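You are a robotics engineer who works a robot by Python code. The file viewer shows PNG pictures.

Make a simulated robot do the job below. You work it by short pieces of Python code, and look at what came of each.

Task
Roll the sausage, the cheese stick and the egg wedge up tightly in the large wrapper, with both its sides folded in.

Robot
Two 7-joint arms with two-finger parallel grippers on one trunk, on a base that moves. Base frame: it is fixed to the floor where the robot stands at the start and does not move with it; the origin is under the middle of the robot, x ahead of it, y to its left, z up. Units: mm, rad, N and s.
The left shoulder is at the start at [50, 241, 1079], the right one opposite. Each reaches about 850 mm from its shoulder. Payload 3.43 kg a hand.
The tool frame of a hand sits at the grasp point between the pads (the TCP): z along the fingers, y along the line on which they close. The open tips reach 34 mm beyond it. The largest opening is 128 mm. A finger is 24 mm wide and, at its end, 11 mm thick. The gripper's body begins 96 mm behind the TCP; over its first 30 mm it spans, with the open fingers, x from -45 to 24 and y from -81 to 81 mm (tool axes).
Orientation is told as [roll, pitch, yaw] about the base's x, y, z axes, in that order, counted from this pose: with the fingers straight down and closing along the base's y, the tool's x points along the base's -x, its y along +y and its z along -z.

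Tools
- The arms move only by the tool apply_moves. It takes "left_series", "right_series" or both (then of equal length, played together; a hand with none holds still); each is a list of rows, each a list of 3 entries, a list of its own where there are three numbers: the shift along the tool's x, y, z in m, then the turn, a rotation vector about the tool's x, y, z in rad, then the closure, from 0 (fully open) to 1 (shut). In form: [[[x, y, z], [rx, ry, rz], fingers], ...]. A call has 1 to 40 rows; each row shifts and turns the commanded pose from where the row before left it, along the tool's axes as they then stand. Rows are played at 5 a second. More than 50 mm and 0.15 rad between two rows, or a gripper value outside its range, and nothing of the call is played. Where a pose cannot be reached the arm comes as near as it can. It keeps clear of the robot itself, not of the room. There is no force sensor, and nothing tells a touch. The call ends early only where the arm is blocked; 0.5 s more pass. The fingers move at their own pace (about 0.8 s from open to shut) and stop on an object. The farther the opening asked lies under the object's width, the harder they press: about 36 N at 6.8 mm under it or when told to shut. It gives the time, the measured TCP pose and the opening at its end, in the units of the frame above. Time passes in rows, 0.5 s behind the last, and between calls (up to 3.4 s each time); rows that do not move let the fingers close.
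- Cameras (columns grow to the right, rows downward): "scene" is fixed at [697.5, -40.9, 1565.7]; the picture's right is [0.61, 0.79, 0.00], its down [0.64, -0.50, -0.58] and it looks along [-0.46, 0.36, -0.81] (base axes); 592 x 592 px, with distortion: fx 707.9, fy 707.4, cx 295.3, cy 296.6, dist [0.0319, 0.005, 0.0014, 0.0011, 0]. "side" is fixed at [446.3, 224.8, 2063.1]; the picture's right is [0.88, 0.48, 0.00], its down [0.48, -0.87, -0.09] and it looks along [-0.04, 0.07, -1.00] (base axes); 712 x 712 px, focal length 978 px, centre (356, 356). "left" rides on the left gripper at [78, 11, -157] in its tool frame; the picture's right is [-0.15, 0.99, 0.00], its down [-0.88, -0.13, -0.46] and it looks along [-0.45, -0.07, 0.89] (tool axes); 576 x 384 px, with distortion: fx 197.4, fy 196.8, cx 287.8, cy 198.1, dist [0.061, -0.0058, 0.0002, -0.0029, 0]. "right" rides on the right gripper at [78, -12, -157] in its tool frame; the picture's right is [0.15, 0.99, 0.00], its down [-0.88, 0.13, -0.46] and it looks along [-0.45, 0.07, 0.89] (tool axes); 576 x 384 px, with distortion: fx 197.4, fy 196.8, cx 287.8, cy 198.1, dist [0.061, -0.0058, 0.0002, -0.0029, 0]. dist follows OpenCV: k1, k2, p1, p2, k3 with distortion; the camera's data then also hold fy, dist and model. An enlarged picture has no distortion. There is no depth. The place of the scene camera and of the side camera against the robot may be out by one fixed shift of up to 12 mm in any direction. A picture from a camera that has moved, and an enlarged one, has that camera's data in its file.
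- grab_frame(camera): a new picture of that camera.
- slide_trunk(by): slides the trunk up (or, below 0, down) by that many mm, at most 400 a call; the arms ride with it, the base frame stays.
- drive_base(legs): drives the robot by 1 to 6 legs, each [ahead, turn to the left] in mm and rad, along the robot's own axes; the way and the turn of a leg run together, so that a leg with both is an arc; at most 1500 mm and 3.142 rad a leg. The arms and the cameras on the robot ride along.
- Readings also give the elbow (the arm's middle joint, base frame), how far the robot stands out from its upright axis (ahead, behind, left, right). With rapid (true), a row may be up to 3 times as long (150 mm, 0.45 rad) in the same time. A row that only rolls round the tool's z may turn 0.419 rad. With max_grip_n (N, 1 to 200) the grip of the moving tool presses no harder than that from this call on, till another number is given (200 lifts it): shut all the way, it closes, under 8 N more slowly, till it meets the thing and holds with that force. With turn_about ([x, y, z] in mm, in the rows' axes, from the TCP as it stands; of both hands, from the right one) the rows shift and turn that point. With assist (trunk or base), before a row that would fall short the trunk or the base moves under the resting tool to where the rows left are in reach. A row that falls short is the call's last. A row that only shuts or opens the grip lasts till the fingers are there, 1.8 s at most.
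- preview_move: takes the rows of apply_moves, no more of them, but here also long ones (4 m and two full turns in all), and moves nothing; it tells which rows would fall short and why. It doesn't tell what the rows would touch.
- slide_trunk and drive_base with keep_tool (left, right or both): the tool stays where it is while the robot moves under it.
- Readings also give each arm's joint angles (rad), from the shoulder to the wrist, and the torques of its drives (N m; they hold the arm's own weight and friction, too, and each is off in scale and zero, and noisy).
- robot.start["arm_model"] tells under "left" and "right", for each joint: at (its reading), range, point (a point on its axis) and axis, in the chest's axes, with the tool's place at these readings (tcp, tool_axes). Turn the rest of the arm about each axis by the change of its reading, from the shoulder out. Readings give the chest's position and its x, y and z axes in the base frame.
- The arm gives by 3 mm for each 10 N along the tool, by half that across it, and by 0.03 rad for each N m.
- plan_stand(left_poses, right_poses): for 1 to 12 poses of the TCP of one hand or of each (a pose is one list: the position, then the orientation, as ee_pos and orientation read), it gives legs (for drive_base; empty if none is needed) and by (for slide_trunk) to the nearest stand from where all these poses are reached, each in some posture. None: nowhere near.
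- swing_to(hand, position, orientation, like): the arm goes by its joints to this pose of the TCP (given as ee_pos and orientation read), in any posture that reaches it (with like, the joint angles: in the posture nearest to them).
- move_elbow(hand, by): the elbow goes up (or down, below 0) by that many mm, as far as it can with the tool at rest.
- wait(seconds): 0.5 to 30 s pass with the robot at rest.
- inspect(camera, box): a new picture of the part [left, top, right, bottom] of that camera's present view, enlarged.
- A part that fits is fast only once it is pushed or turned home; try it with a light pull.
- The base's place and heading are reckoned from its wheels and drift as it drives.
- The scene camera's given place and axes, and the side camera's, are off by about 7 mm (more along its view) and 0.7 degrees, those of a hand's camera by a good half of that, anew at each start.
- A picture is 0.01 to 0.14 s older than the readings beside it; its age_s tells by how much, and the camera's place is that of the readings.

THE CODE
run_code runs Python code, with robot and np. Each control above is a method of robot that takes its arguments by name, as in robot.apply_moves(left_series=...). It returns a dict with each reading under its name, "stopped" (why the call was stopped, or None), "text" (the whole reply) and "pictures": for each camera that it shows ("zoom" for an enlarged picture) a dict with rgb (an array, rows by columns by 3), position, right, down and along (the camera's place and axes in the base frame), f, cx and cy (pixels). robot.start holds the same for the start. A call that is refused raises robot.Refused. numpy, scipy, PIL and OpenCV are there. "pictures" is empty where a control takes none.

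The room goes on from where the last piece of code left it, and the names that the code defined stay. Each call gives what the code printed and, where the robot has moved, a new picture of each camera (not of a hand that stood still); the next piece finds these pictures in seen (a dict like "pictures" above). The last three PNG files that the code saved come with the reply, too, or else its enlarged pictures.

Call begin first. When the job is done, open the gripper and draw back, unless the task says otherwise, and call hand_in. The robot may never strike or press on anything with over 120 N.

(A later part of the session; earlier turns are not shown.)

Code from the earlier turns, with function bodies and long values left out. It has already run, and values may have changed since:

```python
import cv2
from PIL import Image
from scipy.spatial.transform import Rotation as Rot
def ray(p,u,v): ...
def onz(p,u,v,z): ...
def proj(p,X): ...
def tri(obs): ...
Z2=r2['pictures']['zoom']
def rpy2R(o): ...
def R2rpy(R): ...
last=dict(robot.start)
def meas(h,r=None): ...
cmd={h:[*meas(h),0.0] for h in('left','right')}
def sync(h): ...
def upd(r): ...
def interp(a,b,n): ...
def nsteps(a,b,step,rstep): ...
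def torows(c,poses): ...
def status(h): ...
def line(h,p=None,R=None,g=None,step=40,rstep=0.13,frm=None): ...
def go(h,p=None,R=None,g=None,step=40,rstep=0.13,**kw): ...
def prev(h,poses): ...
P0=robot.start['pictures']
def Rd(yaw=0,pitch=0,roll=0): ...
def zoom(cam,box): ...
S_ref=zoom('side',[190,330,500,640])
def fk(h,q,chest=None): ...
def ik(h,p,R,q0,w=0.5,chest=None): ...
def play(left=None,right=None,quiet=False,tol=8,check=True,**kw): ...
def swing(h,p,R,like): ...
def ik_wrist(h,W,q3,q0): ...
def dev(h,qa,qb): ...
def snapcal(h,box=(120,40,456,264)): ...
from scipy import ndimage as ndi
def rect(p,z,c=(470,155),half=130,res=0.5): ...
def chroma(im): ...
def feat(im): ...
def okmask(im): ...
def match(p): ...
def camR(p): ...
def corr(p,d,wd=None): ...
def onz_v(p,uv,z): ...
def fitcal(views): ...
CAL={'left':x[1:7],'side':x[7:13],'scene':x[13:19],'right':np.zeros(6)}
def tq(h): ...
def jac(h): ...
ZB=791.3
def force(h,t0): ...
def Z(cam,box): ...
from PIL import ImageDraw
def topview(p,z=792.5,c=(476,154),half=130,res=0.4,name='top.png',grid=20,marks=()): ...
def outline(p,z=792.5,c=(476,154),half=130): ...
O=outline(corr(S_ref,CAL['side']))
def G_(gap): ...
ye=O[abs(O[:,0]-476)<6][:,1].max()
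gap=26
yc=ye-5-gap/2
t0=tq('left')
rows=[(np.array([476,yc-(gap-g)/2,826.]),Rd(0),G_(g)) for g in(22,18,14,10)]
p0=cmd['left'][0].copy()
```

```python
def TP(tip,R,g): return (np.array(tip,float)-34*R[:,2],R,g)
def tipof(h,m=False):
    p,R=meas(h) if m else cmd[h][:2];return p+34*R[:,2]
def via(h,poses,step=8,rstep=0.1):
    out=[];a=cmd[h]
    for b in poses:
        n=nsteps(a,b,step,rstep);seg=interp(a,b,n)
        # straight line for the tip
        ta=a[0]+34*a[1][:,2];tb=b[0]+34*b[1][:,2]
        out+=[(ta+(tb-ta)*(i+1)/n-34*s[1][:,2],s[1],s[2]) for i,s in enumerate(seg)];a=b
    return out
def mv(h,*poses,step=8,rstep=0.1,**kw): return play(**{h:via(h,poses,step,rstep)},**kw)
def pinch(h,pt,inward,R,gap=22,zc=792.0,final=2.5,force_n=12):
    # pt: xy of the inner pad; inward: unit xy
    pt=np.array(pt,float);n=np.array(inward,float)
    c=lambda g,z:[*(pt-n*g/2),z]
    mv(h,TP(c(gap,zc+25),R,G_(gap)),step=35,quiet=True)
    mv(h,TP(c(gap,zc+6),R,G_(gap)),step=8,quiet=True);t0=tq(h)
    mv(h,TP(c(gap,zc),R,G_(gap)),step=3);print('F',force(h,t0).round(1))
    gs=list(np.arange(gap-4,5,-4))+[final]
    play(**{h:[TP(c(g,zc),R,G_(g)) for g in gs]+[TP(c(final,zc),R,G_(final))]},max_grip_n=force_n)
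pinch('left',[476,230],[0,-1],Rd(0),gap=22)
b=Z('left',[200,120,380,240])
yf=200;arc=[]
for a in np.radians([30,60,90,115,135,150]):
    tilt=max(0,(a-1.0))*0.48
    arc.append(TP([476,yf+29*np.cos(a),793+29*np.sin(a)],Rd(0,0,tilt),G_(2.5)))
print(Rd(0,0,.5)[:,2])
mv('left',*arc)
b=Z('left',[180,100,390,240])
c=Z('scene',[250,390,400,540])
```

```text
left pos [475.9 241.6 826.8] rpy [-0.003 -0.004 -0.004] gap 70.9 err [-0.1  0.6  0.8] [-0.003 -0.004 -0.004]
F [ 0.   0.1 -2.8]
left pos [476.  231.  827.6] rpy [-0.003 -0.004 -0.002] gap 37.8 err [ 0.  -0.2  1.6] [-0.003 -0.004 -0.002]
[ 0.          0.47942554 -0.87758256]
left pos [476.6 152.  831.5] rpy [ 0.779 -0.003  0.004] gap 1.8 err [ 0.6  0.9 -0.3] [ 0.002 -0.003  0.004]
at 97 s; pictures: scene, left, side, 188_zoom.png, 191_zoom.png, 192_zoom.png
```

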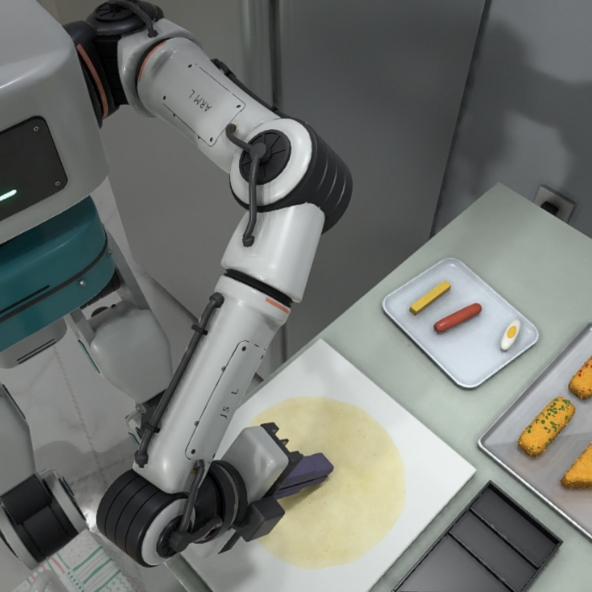

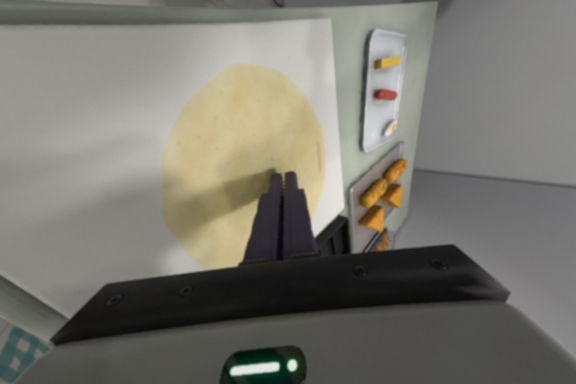

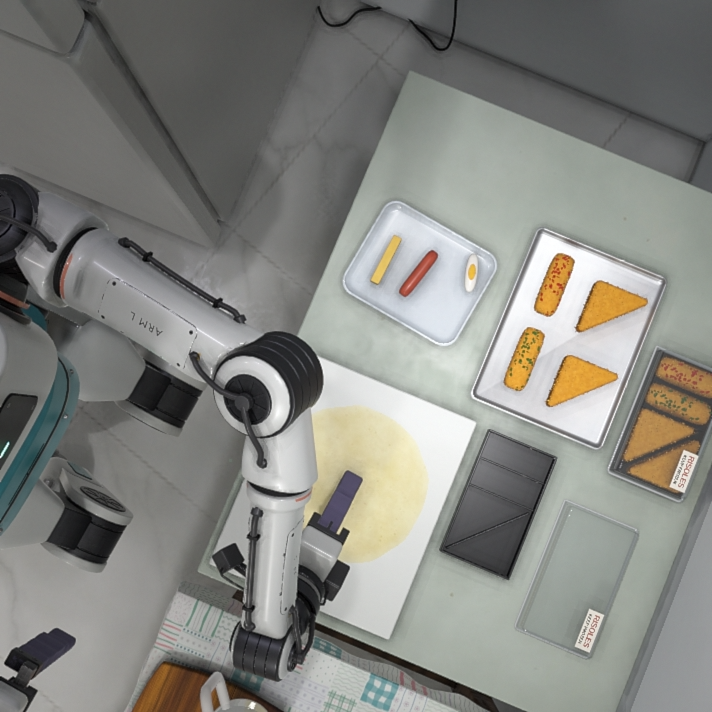

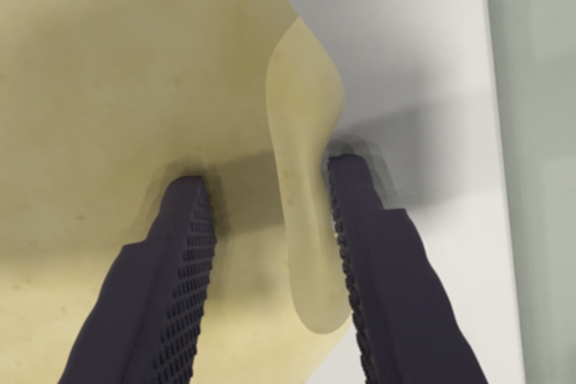

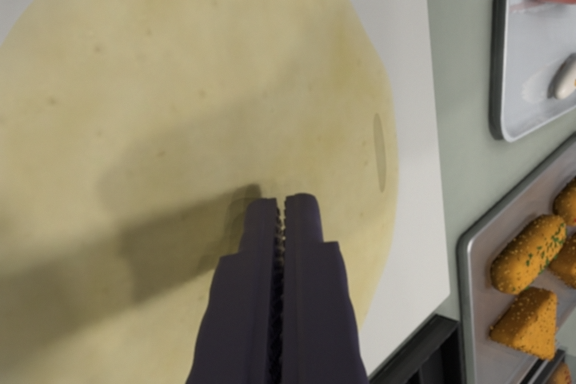

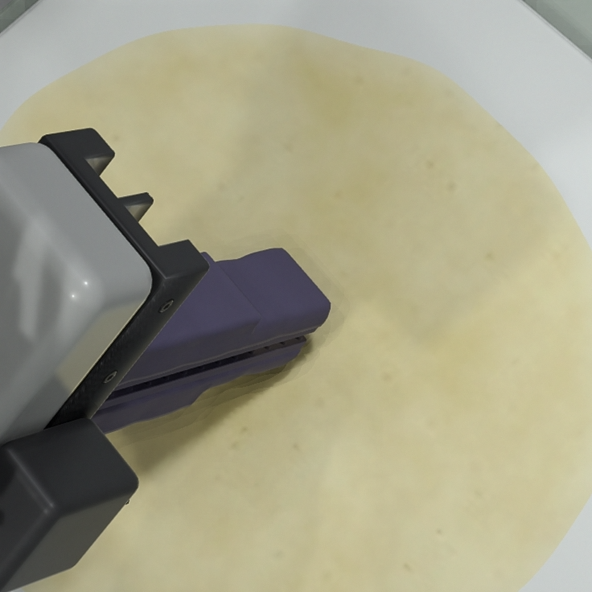

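```python
mv('left',TP([476,200,850],Rd(0),G_(30)),step=12,max_grip_n=200)
def hand_pts(p,R):
    # rough envelope of the hand in tool axes: (point, radius)
    L=[((0,0,20),16),((0,0,-40),20)]+[((x,y,z),5) for x in(-45,24) for y in(-81,0,81) for z in(-96,-126,-150)]+[((-70,0,-130),28),((82,0,-160),30),((0,0,-180),50),((0,0,-236),62)]
    return [(p+R@np.array(a,float),r) for a,r in L]
def jugclear(p,R):
    d=1e9
    for q,r in hand_pts(p,R):
        for c,rad,top in(((512,-185),72,990),((465,-118),22,970)):
            dh=np.hypot(q[0]-c[0],q[1]-c[1])-rad;dv=q[2]-top
            d=min(d,(np.hypot(max(dh,0),max(dv,0)) if(dh>0 or dv>0) else max(dh,dv))-r)
    return d
def tableclear(p,R): return min(q[2]-r for q,r in hand_pts(p,R)[2:])-ZB
_play2=play
def play(left=None,right=None,**kw):
    for h,v in(('left',left),('right',right)):
        if v:
            j=min(jugclear(p,R) for p,R,_ in v);t=min(tableclear(p,R) for p,R,_ in v)
            if j<12 or t<5: raise RuntimeError(f'{h} clearance jug {j:.0f} table {t:.0f}')
    return _play2(left=left,right=right,**kw)
def grip(h,gap,**kw):
    for i in range(4):
        play(**{h:[(cmd[h][0],cmd[h][1],G_(gap))]},quiet=True,**kw)
        g0=last[h+'_finger_gap']
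        if abs(g0-gap)<2.5 or (i and abs(g0-gp)<0.4): break
        gp=g0
    print(h,'gap',g0);return g0
print(jugclear(np.array([476.6,152,831.5]),Rd(0,0,.78)),tableclear(np.array([476.6,152,831.5]),Rd(0,0,.78)))
go('left',[476,190,880]);grip('left',128)
b=Z('left',[120,40,456,264]);topview(b,c=(476,165))
c=Z('scene',[310,390,420,500])
Image.fromarray(c['rgb']).save('c.png')
```

```text
left pos [476.7 202.8 884.9] rpy [-0.002  0.004 -0.003] gap 29.7 err [0.7 2.8 0.9] [-0.002  0.004 -0.003]
25.701339398593973 46.4820666939454
left pos [475.9 191.1 879.6] rpy [ 0.002  0.005 -0.003] gap 29.7 err [-0.1  1.1 -0.4] [ 0.002  0.005 -0.003]
left gap 128.0
at 100 s; pictures: scene, left, side, top.png, c.png
```

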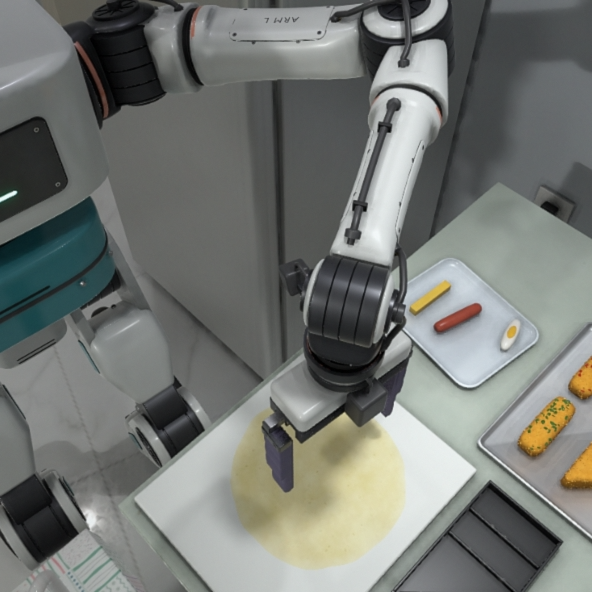

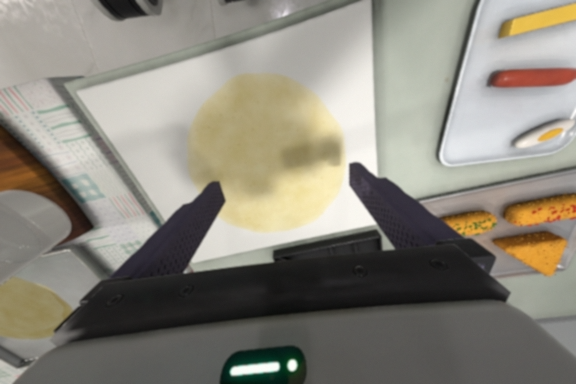

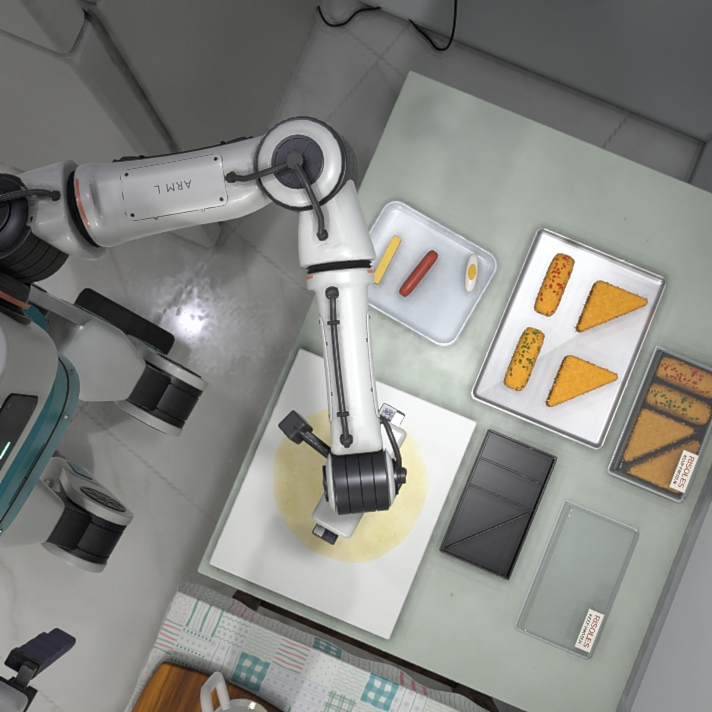

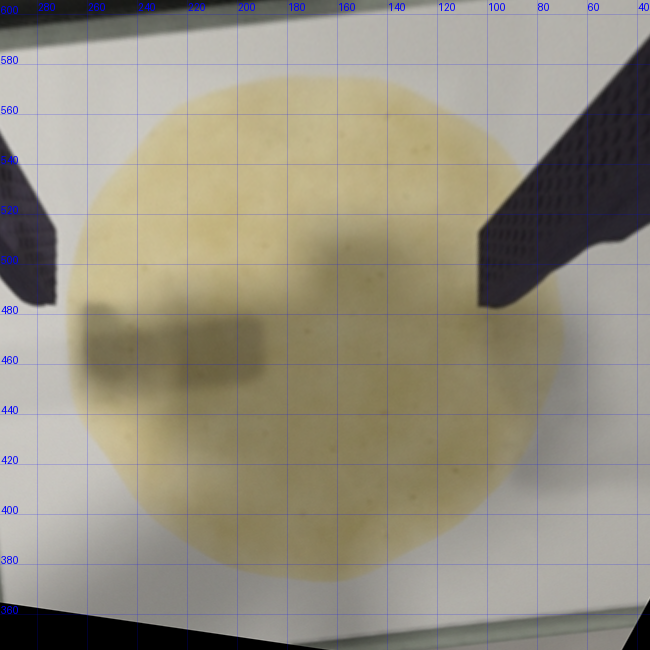

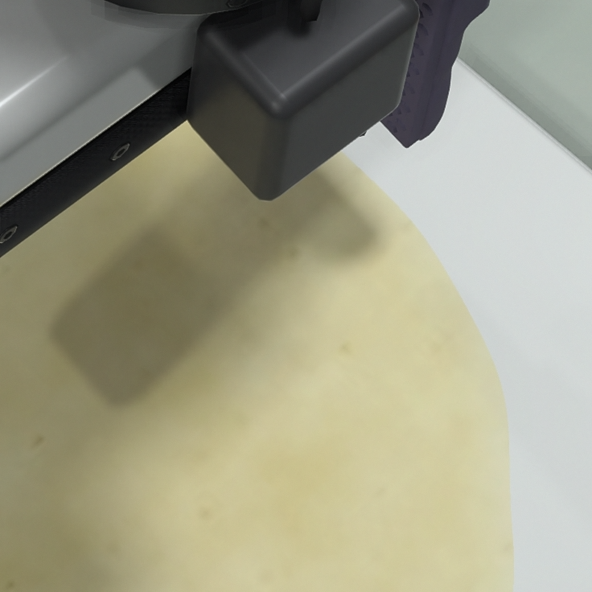

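```python
def pinch(h,pt,inward,R,gap=22,zc=792.0,final=2.2):
    pt=np.array(pt,float);n=np.array(inward,float)
    c=lambda g,z:[*(pt-n*g/2),z]
    mv(h,TP(c(gap,zc+25),R,G_(gap)),step=35,quiet=True);grip(h,gap)
    mv(h,TP(c(gap,zc+6),R,G_(gap)),step=8,quiet=True);t0=tq(h)
    mv(h,TP(c(gap,zc),R,G_(gap)),step=3);print('F',force(h,t0).round(1))
    gs=list(np.arange(gap-4,5.5,-4))+[final]
    play(**{h:[TP(c(g,zc),R,G_(g)) for g in gs]+[TP(c(final,zc),R,G_(final))]*2})
    if last[h+'_finger_gap']>7: raise RuntimeError('not shut')
pinch('left',[476,242],[0,-1],Rd(0),gap=22)
b=Z('left',[200,120,380,240])
yf=211;arc=[]
for a in np.radians([30,60,90,115,135,150]):
    tilt=max(0,(a-1.0))*0.45
    arc.append(TP([476,yf+29*np.cos(a),793+29*np.sin(a)],Rd(0,0,tilt),G_(2.2)))
mv('left',*arc)
b=Z('left',[180,100,390,240])
c=Z('scene',[250,390,400,540])
```

```text
left gap 21.9
left pos [476.1 253.1 829.4] rpy [ 0.     0.001 -0.003] gap 21.9 err [0.1 0.1 3.4] [ 0.     0.001 -0.003]
F [ 1.6  0.6 -2.6]
left pos [475.7 244.9 827.9] rpy [ 0.     0.001 -0.002] gap 2.5 err [-0.3  1.8  1.9] [ 0.     0.001 -0.002]
left pos [476.  164.7 834.3] rpy [ 0.728 -0.001  0.001] gap 2.5 err [0.  1.4 1.4] [-0.    -0.001  0.001]
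at 109 s; pictures: scene, left, side, 213_zoom.png, 216_zoom.png, 217_zoom.png
```

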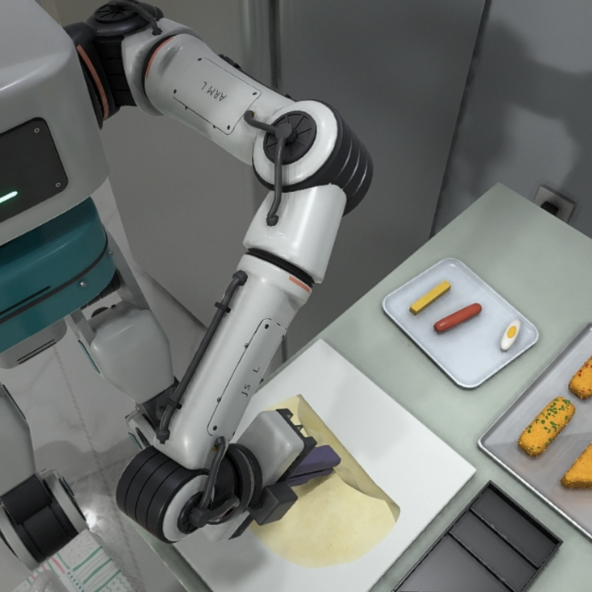

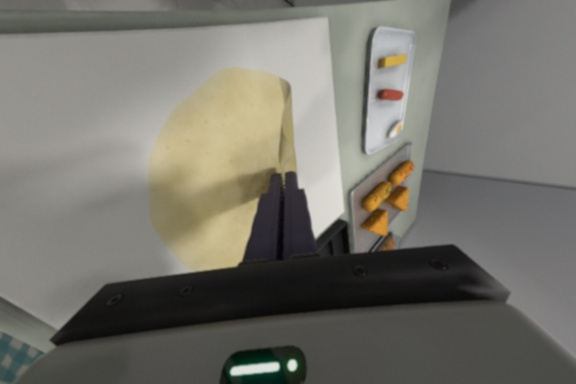

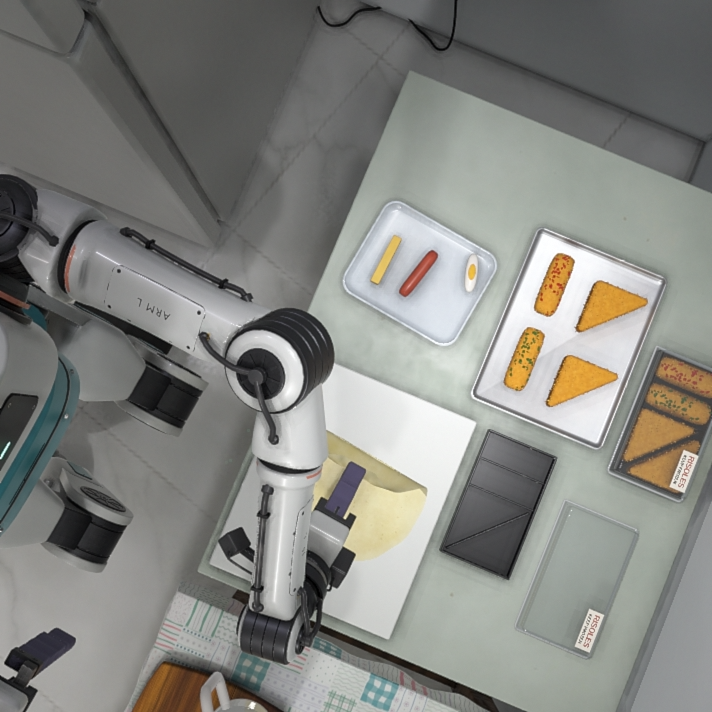

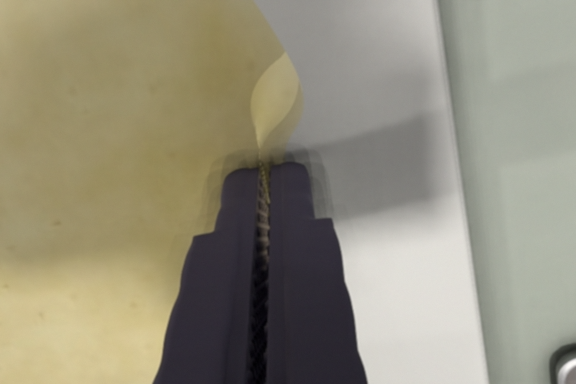

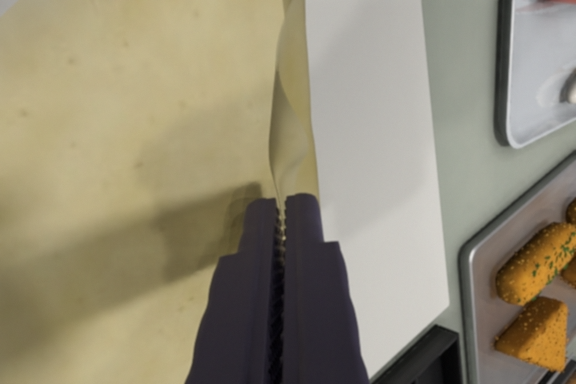

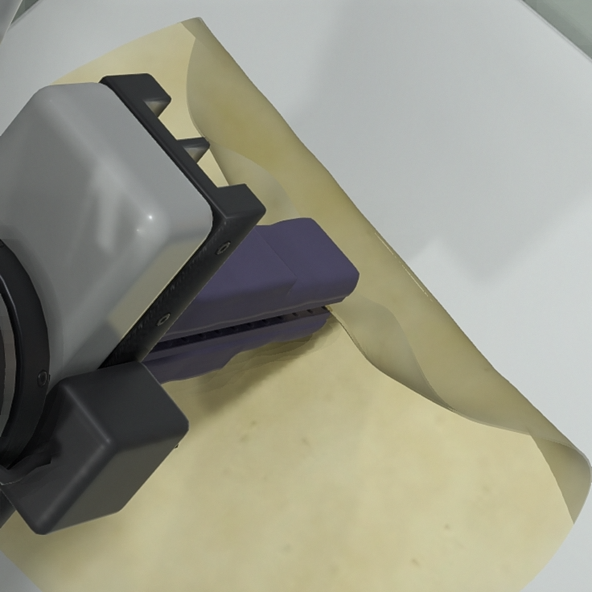

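```python
R=cmd['left'][1];t=tipof('left')
mv('left',TP(t+[0,0,-2],R,G_(2.2)))
mv('left',TP(t+[0,0,-2]+R[:,1]*6,R,G_(15)));grip('left',15)
c=Z('scene',[250,390,400,540])
mv('left',TP(t+R[:,1]*6-R[:,2]*30,R,G_(15)))
c=Z('scene',[250,390,400,540])
mv('left',TP([476,180,850],Rd(0),G_(15)),step=15);grip('left',128)
b=Z('left',[120,40,456,264])
```

```text
left pos [475.  164.  831.9] rpy [ 0.728 -0.001 -0.001] gap 2.5 err [-1.   0.7  1. ] [-0.    -0.001 -0.001]
left pos [475.2 168.6 835.8] rpy [ 0.728 -0.001 -0.001] gap 15.3 err [-0.8  0.9  0.9] [-0.    -0.001 -0.001]
left gap 15.3
left pos [476.1 148.8 860.2] rpy [ 0.727 -0.001  0.   ] gap 15.3 err [0.1 1.  0.9] [-0.001 -0.001 -0.   ]
left pos [475.9 178.5 885. ] rpy [ 0.005  0.    -0.002] gap 15.3 err [-0.1 -1.5  1. ] [ 0.005 -0.    -0.002]
left gap 128.1
at 115 s; pictures: scene, left, side, 225_zoom.png, 228_zoom.png, 233_zoom.png
```

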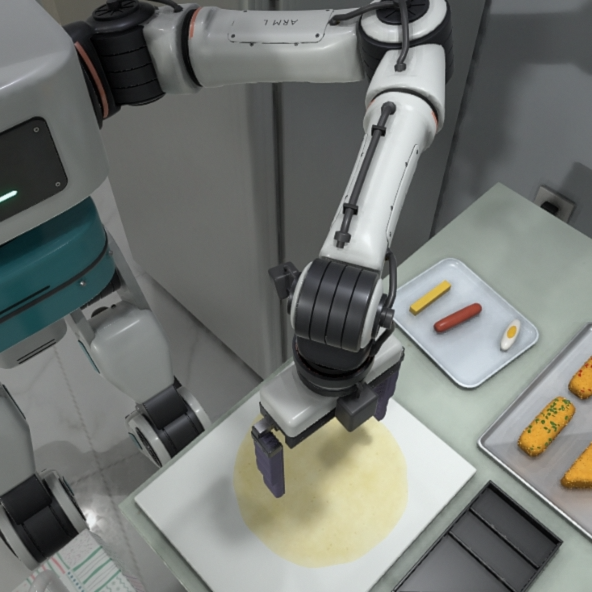

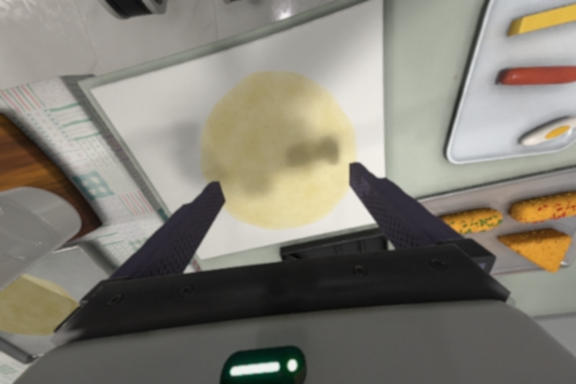

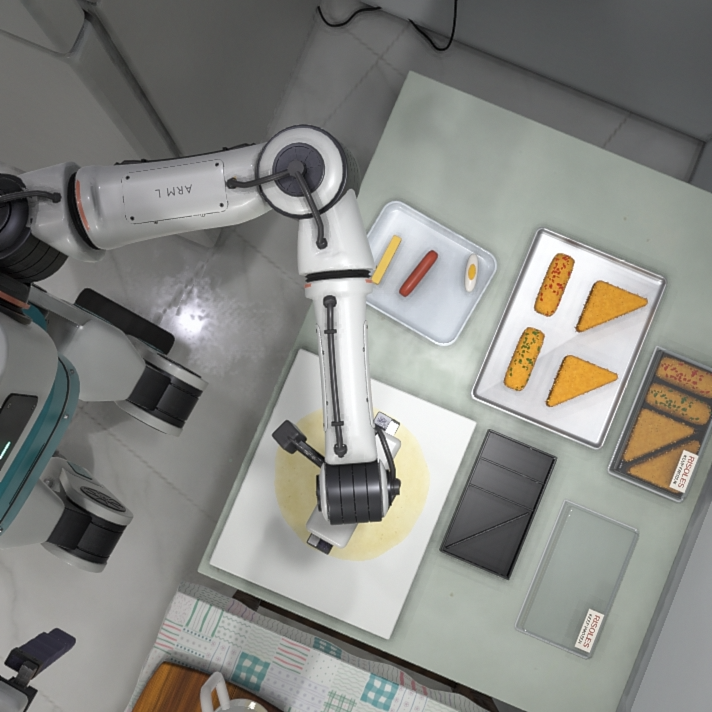

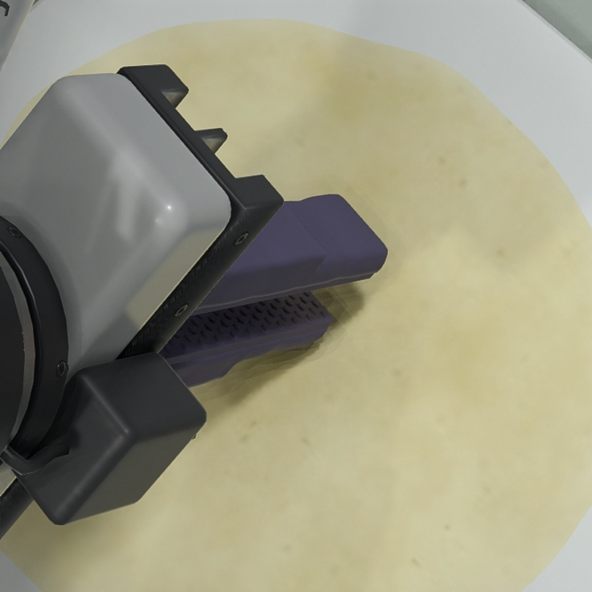

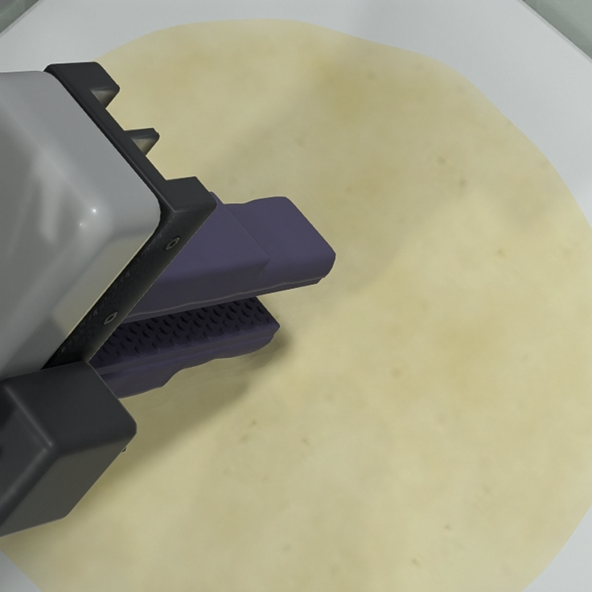

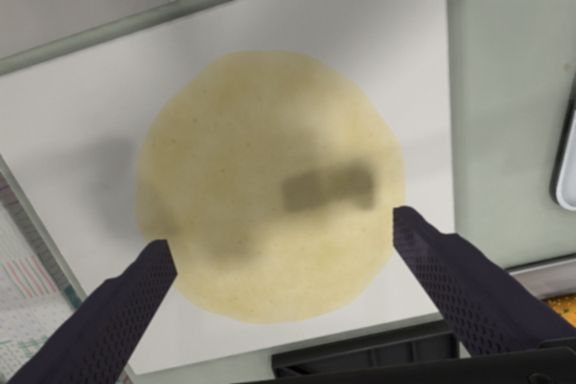

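```python
grip('left',50)
mv('left',TP([476,215,840],Rd(0,0,0.6),G_(50)),TP([476,215,825],Rd(0,0,0.85),G_(50)),step=15)
b=Z('left',[200,60,380,180])
b=Z('left',[240,120,360,200])
c=Z('scene',[310,390,420,500])
```

```text
left gap 50.2
left pos [476.5 188.9 848.2] rpy [ 0.854  0.001 -0.004] gap 50.2 err [ 0.5 -0.6  0.8] [ 0.004  0.001 -0.004]
at 118 s; pictures: scene, left, side, 239_zoom.png, 240_zoom.png, 241_zoom.png
```

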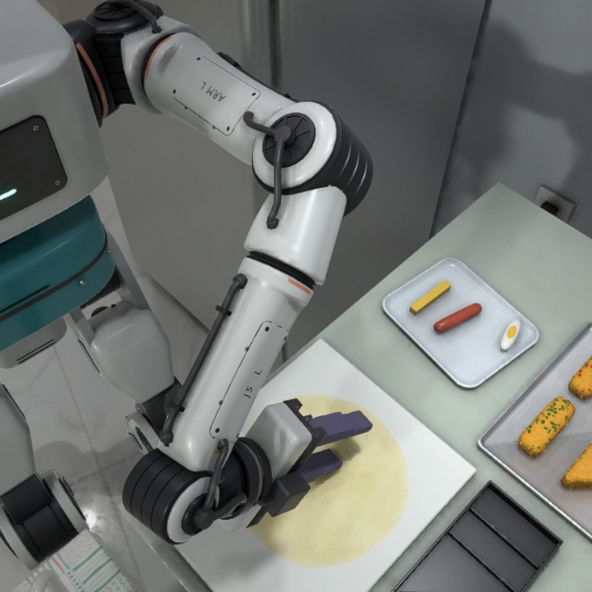

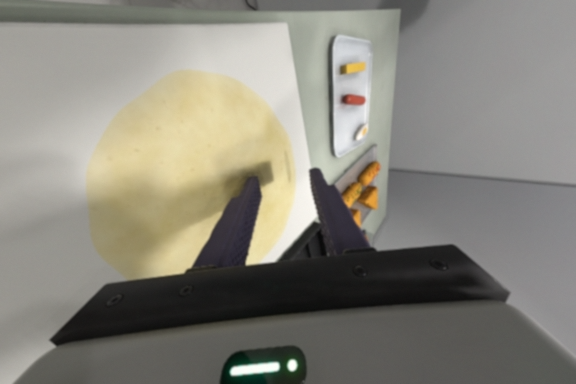

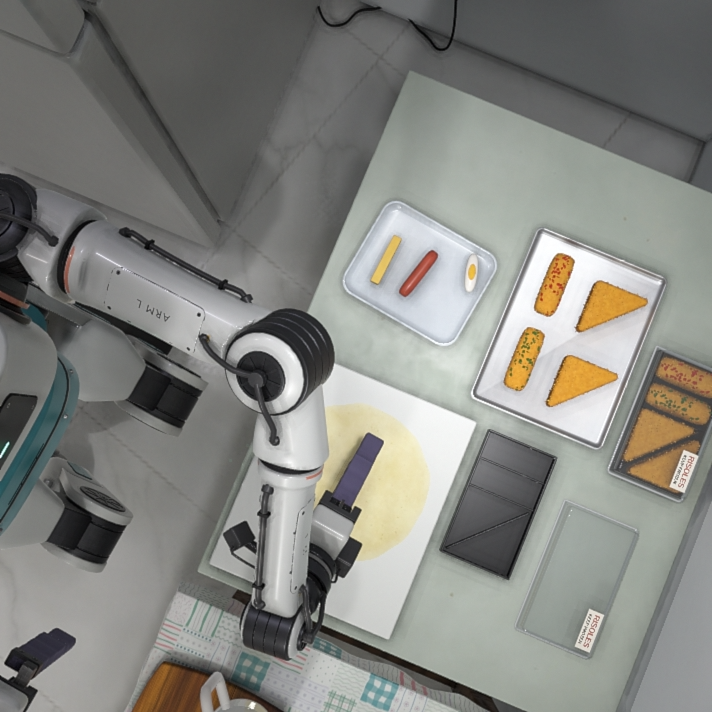

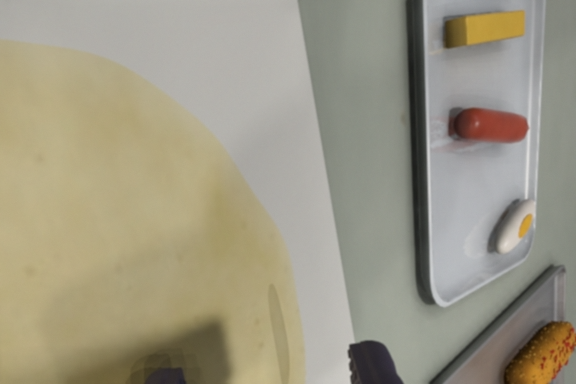

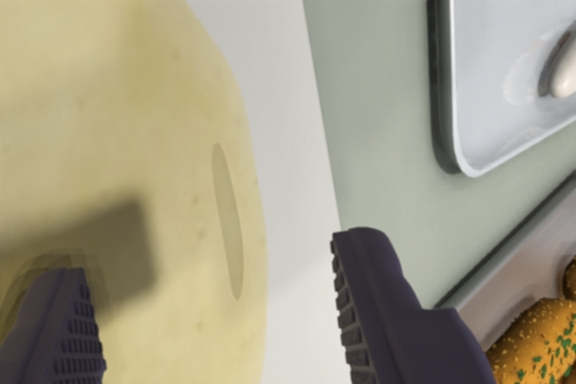

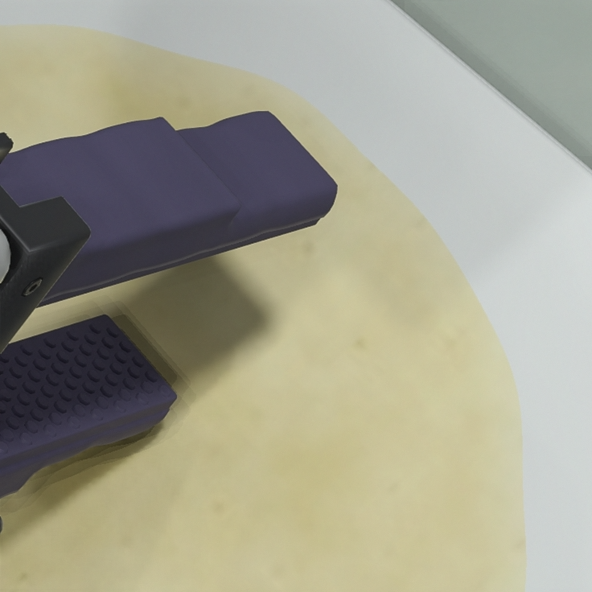

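```python
mv('left',TP([476,240,870],Rd(0),G_(50)),step=20);grip('left',128)
go('left',[470,400,880],Rd(0));print(last['left_elbow'])
F1=Z('left',[190,40,430,200])
go('left',[450,420,870],Rd(-1.57));print(last['left_elbow'])
F2=Z('left',[170,60,410,220])
topview(F2,z=788,c=(435,455),half=90,res=0.25,grid=10)
```

```text
left pos [475.9 239.6 905.3] rpy [ 0.003 -0.002  0.002] gap 50.2 err [-0.1 -0.4  1.3] [ 0.003 -0.002  0.002]
left gap 128.0
left pos [469.6 403.5 881.9] rpy [-0.002 -0.001  0.   ] gap 128.0 err [-0.4  3.5  1.9] [-0.002 -0.001 -0.   ]
[190.4, 515.0, 1124.4]
left pos [451.  420.5 872. ] rpy [-0.001  0.002 -1.567] gap 128.0 err [1.  0.5 2. ] [0.002 0.001 0.003]
[166.7, 527.8, 1109.4]
at 126 s; pictures: scene, left, side, top.png
```

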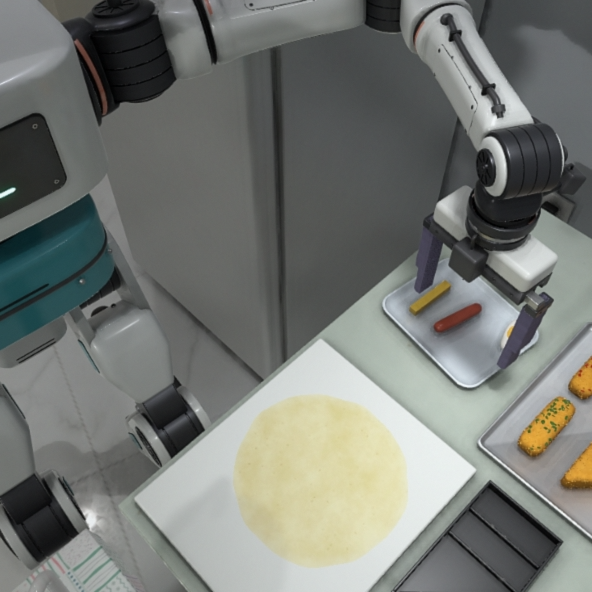

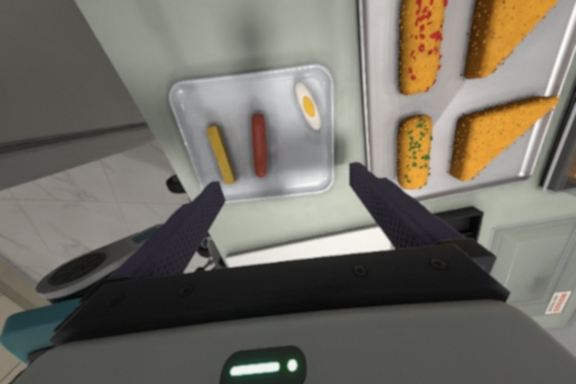

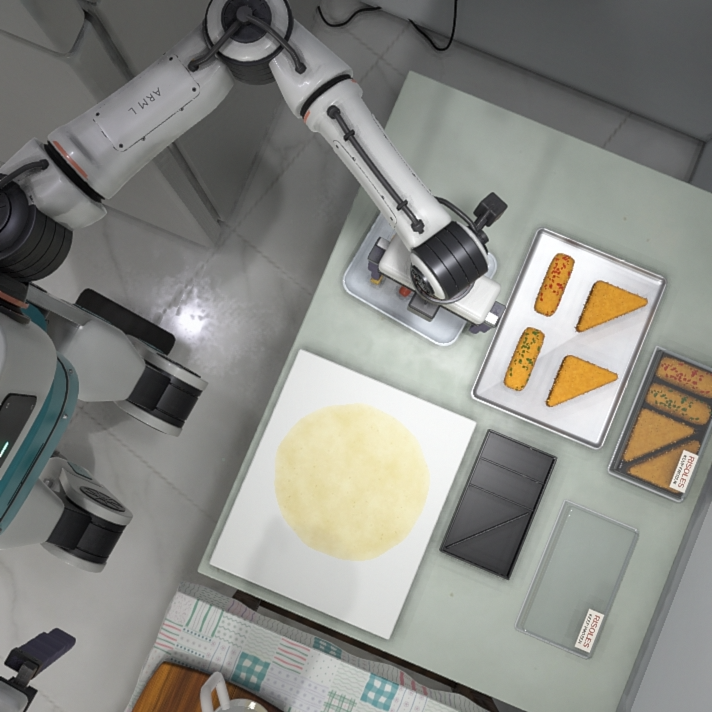

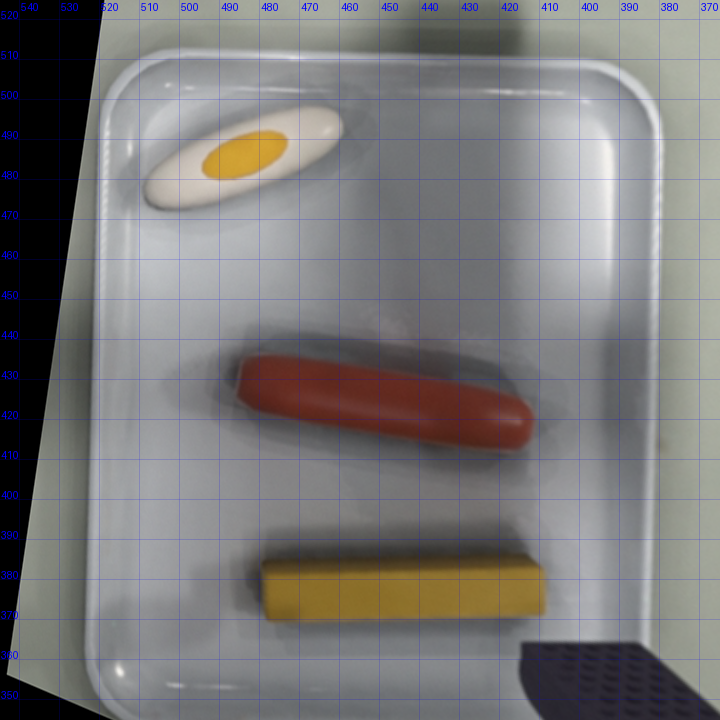

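```python
Sf=corr(Z2,CAL['side']);Cf=corr(P0['scene'],CAL['scene'])
Cz=Z('scene',[395,265,535,365])
A=[topview(p,z=790,c=(435,450),half=75,res=0.25,grid=10,name=None) for p in(F1,F2,Sf,Cz)]
W=Image.new('RGB',(1200,1200))
for i,a in enumerate(A): W.paste(a,(600*(i%2),600*(i//2)))
W.save('m.png')
e1=Z('left',[280,70,340,140]);Image.fromarray(e1['rgb']).save('e.png')
```

```text
at 126 s; pictures: m.png, e.png
```

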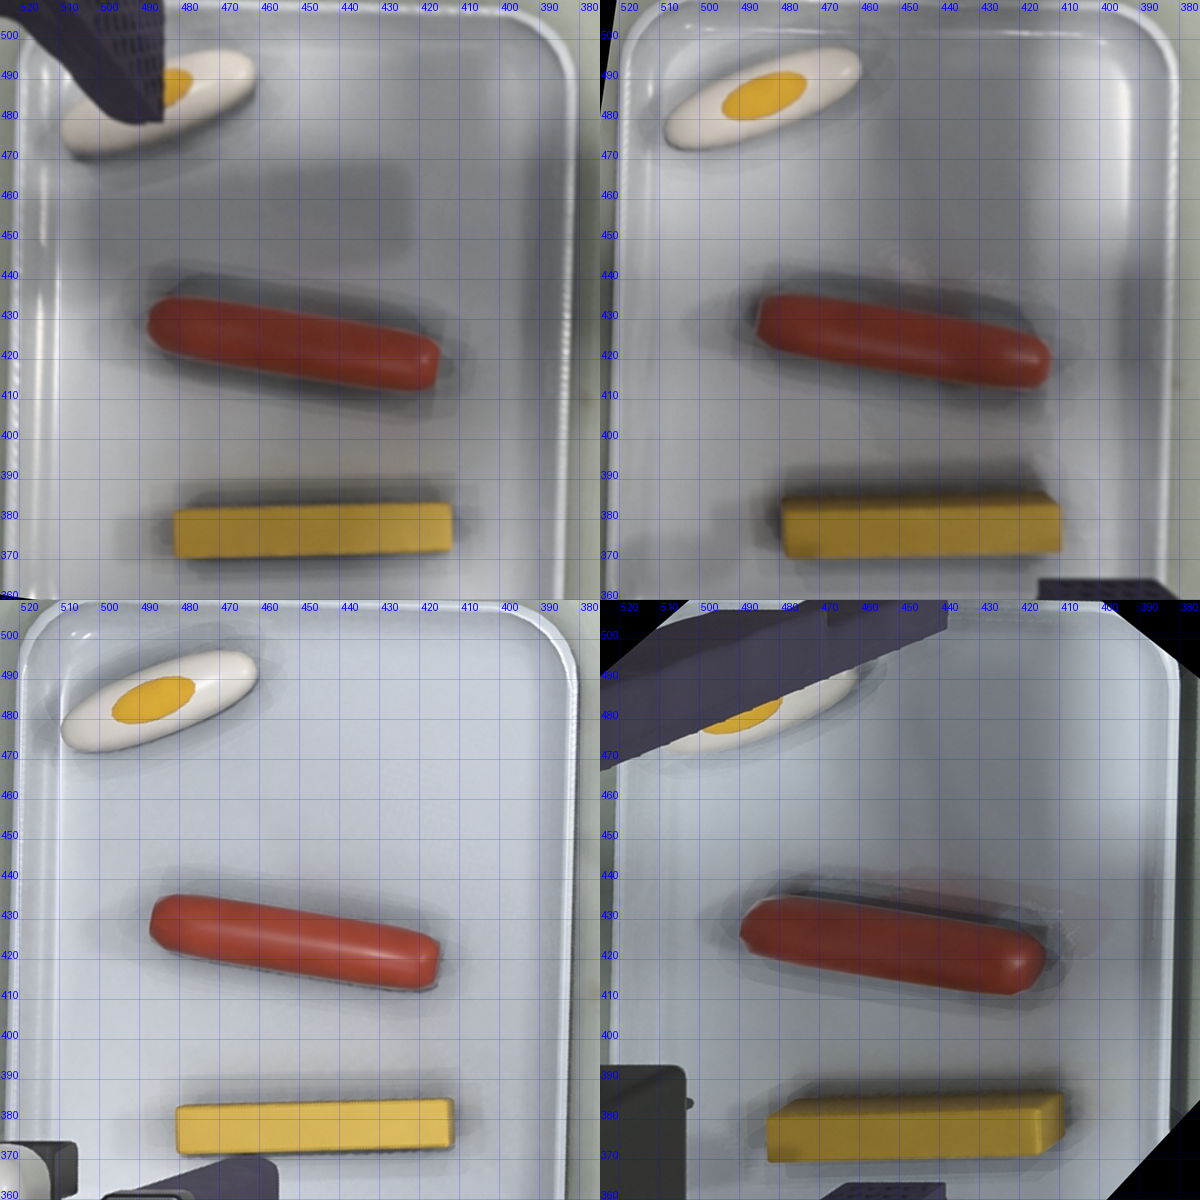

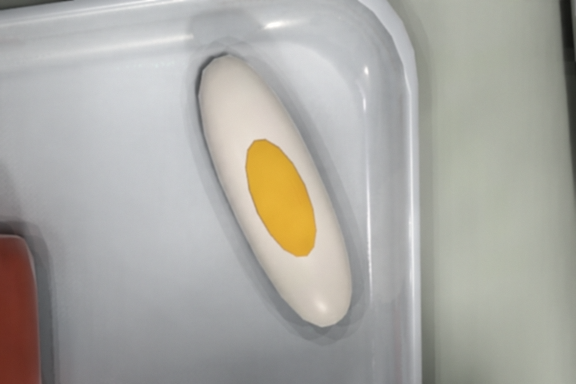

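```python
sc=corr(P0['side'],CAL['side']);cc=corr(P0['scene'],CAL['scene'])
print('fridge',onz(sc,218,247,0).round(0),onz(sc,318,28,0).round(0))
for z in(900,1000,1100): print(z,onz(sc,85,15,z).round(0),onz(sc,75,50,z).round(0),onz(cc,282,115,z).round(0))
qL=np.array(last['left_joint angles'])
for P in([377.5,446,820],[424,451,820],[484,484,820]):
    q,e,el=ik('left',np.array(P,float),Rd(0),qL);print(P,q.round(2),round(e,1),el.round(0))
def frame(az):
    U=np.array([np.cos(az),np.sin(az),0]);V=np.cross([0,0,1],U);return U,V
def RU(U,lean,camfront=False,side=0):
    # lean>0: the hand's body leans toward +U; closing axis along V
    V=np.cross([0,0,1],U);z=-np.cos(lean)*np.array([0,0,1.])-np.sin(lean)*U
    y=-V if camfront else V
    R=np.stack([np.cross(y,z),y,z],1)
    return Rot.from_rotvec(U*side).as_matrix()@R
C=np.array([477,172,792.5])
for azd in(240,225):
  U,V=frame(np.radians(azd));print('az',azd,RU(U,0)[:,0].round(2))
  q=np.array([1.85,.6,-1.9,1.67,1.79,-1.39,-1.0])
  for l in(0,-30,-50,-62,0,30,50,65,80):
    p,R,_=TP(C-45*U+[0,0,5],RU(U,np.radians(l)),0);q,e,el=ik('left',p,R,q);print('L',l,q.round(2),round(e,1),el.round(0),round(jugclear(p,R)),round(tableclear(p,R)))
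  for cf in(False,True):
    q=np.array([1.75,0.03,-1.5,1.5,-1.3,1.6,-2.6 if cf else 0])
    for l in(20,35,50,60):
      p,R,_=TP(C-10*U+[0,0,5],RU(U,np.radians(l),cf),0);q,e,el=ik('right',p,R,q);print('R',cf,l,q.round(2),round(e,1),el.round(0),round(jugclear(p,R)),round(tableclear(p,R)))
```

```text
fridge [  7. 436.   0.] [-40. 960.   0.]
900 [-83. 515. 900.] [-71. 471. 900.] [ 67. 437. 900.]
1000 [ -37.  490. 1000.] [ -26.  450. 1000.] [ 162.  366. 1000.]
1100 [   9.  465. 1100.] [  19.  429. 1100.] [ 257.  294. 1100.]
[377.5, 446, 820] [ 1.77  1.48 -1.87  1.9   1.56 -1.47  0.42] 0.0 [  96.  548. 1086.]
[424, 451, 820] [ 1.75  1.34 -1.87  1.71  1.6  -1.45  0.36] 0.0 [ 139.  538. 1093.]
[484, 484, 820] [ 1.72  1.17 -1.87  1.37  1.66 -1.43  0.18] 0.0 [ 188.  519. 1097.]
az 240 [0.5  0.87 0.  ]
L 0 [ 1.8   0.69 -1.94  1.61  1.74 -1.35 -1.22] 0.0 [ 296.  423. 1131.] 218 131
L -30 [ 1.56  0.75 -1.73  1.19  2.15 -1.47 -1.72] 0.0 [ 290.  437. 1077.] 299 102
L -50 [ 1.39  0.62 -1.62  0.73  2.38 -1.73 -2.  ] 0.0 [ 309.  405. 1034.] 303 38
L -62 [ 1.35  0.39 -1.99  0.22  2.84 -1.99 -2.24] 4.7 [ 334.  342. 1009.] 304 -5
L 0 [ 1.89  0.65 -2.07  1.61  1.82 -1.26 -1.24] 0.0 [ 296.  415. 1153.] 218 131
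L 30 [ 1.95  0.36 -2.2   1.79  1.46 -1.41 -0.72] 0.0 [ 329.  335. 1180.] 140 85
L 50 [ 1.89  0.09 -2.31  1.76  1.35 -1.6  -0.47] 0.0 [ 348.  256. 1166.] 81 30
L 65 [ 1.79 -0.09 -2.41  1.66  1.3  -1.76 -0.36] 0.0 [ 352.  199. 1135.] 62 -16
L 80 [ 1.65 -0.25 -2.54  1.5   1.27 -1.91 -0.3 ] 0.0 [ 347.  154. 1090.] 55 -62
R False 20 [ 1.55 -0.11 -1.65  1.26 -1.68  1.16  0.35] 0.0 [ 355. -188. 1075.] 144 108
R False 35 [ 1.47  0.09 -1.65  1.56 -1.98  0.94  0.55] 0.0 [ 358. -249. 1048.] 99 72
R False 50 [ 1.28  0.24 -1.61  1.74 -2.39  0.77  0.7 ] 0.0 [ 342. -296.  993.] 64 30
R False 60 [ 1.1   0.32 -1.54  1.79 -2.67  0.65  0.75] 0.0 [ 318. -318.  947.] 55 0
R True 20 [ 1.57 -0.11 -1.67  1.26 -1.66  1.15 -2.79] 0.0 [ 355. -188. 1078.] 131 115
R True 35 [ 1.48  0.09 -1.67  1.56 -1.97  0.92 -2.59] 0.0 [ 358. -249. 1052.] 99 88
R True 50 [ 1.29  0.24 -1.62  1.74 -2.39  0.76 -2.43] 0.0 [ 343. -296.  996.] 64 38
R True 60 [ 1.11  0.32 -1.55  1.79 -2.67  0.64 -2.37] 0.0 [ 319. -319.  949.] 55 2
az 225 [0.71 0.71 0.  ]
L 0 [ 1.78  0.65 -1.92  1.56  1.74 -1.35 -1.49] 0.0 [ 303.  414. 1128.] 216 131
L -30 [ 1.55  0.57 -1.72  0.96  2.13 -1.64 -1.99] 0.0 [ 321.  392. 1073.] 280 102
L -50 [ 1.46  0.25 -2.28  0.19  2.84 -1.99 -2.4 ] 11.7 [ 350.  303. 1034.] 295 38
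L -62 [ 1.42  0.34 -2.14  0.32  2.84 -1.99 -2.35] 44.2 [ 342.  329. 1027.] 297 -5
L 0 [ 2.    0.55 -2.27  1.56  1.98 -1.14 -1.56] 0.0 [ 303.  389. 1185.] 216 131
L 30 [ 2.08  0.33 -2.36  1.89  1.43 -1.19 -0.86] 0.0 [ 317.  327. 1214.] 145 85
L 50 [ 2.01  0.07 -2.43  1.93  1.22 -1.4  -0.49] 0.0 [ 337.  251. 1200.] 119 30
L 65 [ 1.9  -0.12 -2.52  1.87  1.16 -1.6  -0.3 ] 0.0 [ 344.  192. 1166.] 110 -16
L 80 [ 1.67 -0.17 -2.55  1.73  1.02 -1.91 -0.26] 0.0 [ 353.  176. 1097.] 108 -62
R False 20 [ 1.57 -0.14 -1.67  1.28 -1.76  1.2   0.68] 0.0 [ 354. -178. 1079.] 138 108
R False 35 [ 1.5   0.02 -1.69  1.6  -2.14  1.05  0.96] 0.0 [ 359. -228. 1057.] 114 72
R False 50 [ 1.34  0.14 -1.7   1.79 -2.62  0.99  1.18] 0.0 [ 350. -265. 1009.] 100 30
R False 60 [ 1.37  0.17 -1.81  1.83 -2.84  0.91  1.39] 16.7 [ 351. -274. 1017.] 96 0
R True 20 [ 1.59 -0.14 -1.7   1.28 -1.74  1.18 -2.45] 0.0 [ 353. -178. 1085.] 153 115
R True 35 [ 1.52  0.02 -1.72  1.6  -2.12  1.03 -2.16] 0.0 [ 359. -227. 1064.] 125 88
R True 50 [ 1.36  0.14 -1.73  1.79 -2.62  0.98 -1.94] 0.0 [ 352. -264. 1015.] 107 38
R True 60 [ 1.37  0.17 -1.81  1.83 -2.84  0.91 -1.75] 16.7 [ 351. -274. 1017.] 100 2
at 126 s; pictures: none, as the robot has not moved
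```

```python
def probe(h,z_from,z_to,dz=1.0,Fmax=2.5,show=True):
    t=tipof(h);R=cmd[h][1];g=cmd[h][2]
    mv(h,TP([t[0],t[1],z_from],R,g),step=6,quiet=True);t0=tq(h)
    for z in np.arange(z_from-dz,z_to-1e-6,-dz):
        mv(h,TP([t[0],t[1],z],R,g),quiet=True)
        F=force(h,t0);m=tipof(h,True)
        if show: print(round(z,1),m.round(1),F.round(1))
        if F[2]<-Fmax: return m[2]
    return None
SW=Z('side',[190,330,500,640]);O=outline(SW);print(O.min(0),O.max(0),(O.min(0)+O.max(0))/2)
mv('left',TP([465,422,835],Rd(0),G_(0)),step=20);grip('left',0)
print(probe('left',792,778))
mv('left',TP([465,422,830],Rd(0),G_(0)),step=15)
print(last['left_elbow'])
```

```text
[374.25  73.25] [574.25 268.75] [474.25 171.  ]
left pos [465.9 423.2 867.6] rpy [-0.001  0.001  0.006] gap 0.0 err [ 0.9  1.2 -1.4] [-0.001  0.001  0.006]
left gap 0.0
791.0 [465.1 422.3 791.7] [-0.9  0.9  0. ]
790.0 [464.5 421.9 788.7] [ 0.1  0.4 -0.8]
789.0 [463.9 423.3 789.1] [-0.2  0.2 -0.8]
788.0 [464.8 422.7 787. ] [ 0.   0.5 -0.6]
787.0 [463.6 423.1 785.7] [ 0.1  0.3 -1. ]
786.0 [463.5 423.1 785.6] [-0.5  0.7  0.8]
785.0 [462.9 422.4 786.4] [ 0.1  0.7 -0.3]
784.0 [464.  422.3 783.1] [ 0.6  0.1 -1.2]
783.0 [464.  422.2 783. ] [-0.3  0.4 -2.5]
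782.0 [464.1 422.2 783. ] [ 0.5  0.6 -4.4]
783.0000169999986
left pos [464.9 422.2 864.4] rpy [-0.002  0.001 -0.001] gap 0.0 err [-0.1  0.2  0.4] [-0.002  0.001 -0.001]
[179.9, 523.6, 1112.5]
at 138 s; pictures: scene, left, side, 256_zoom.png
```

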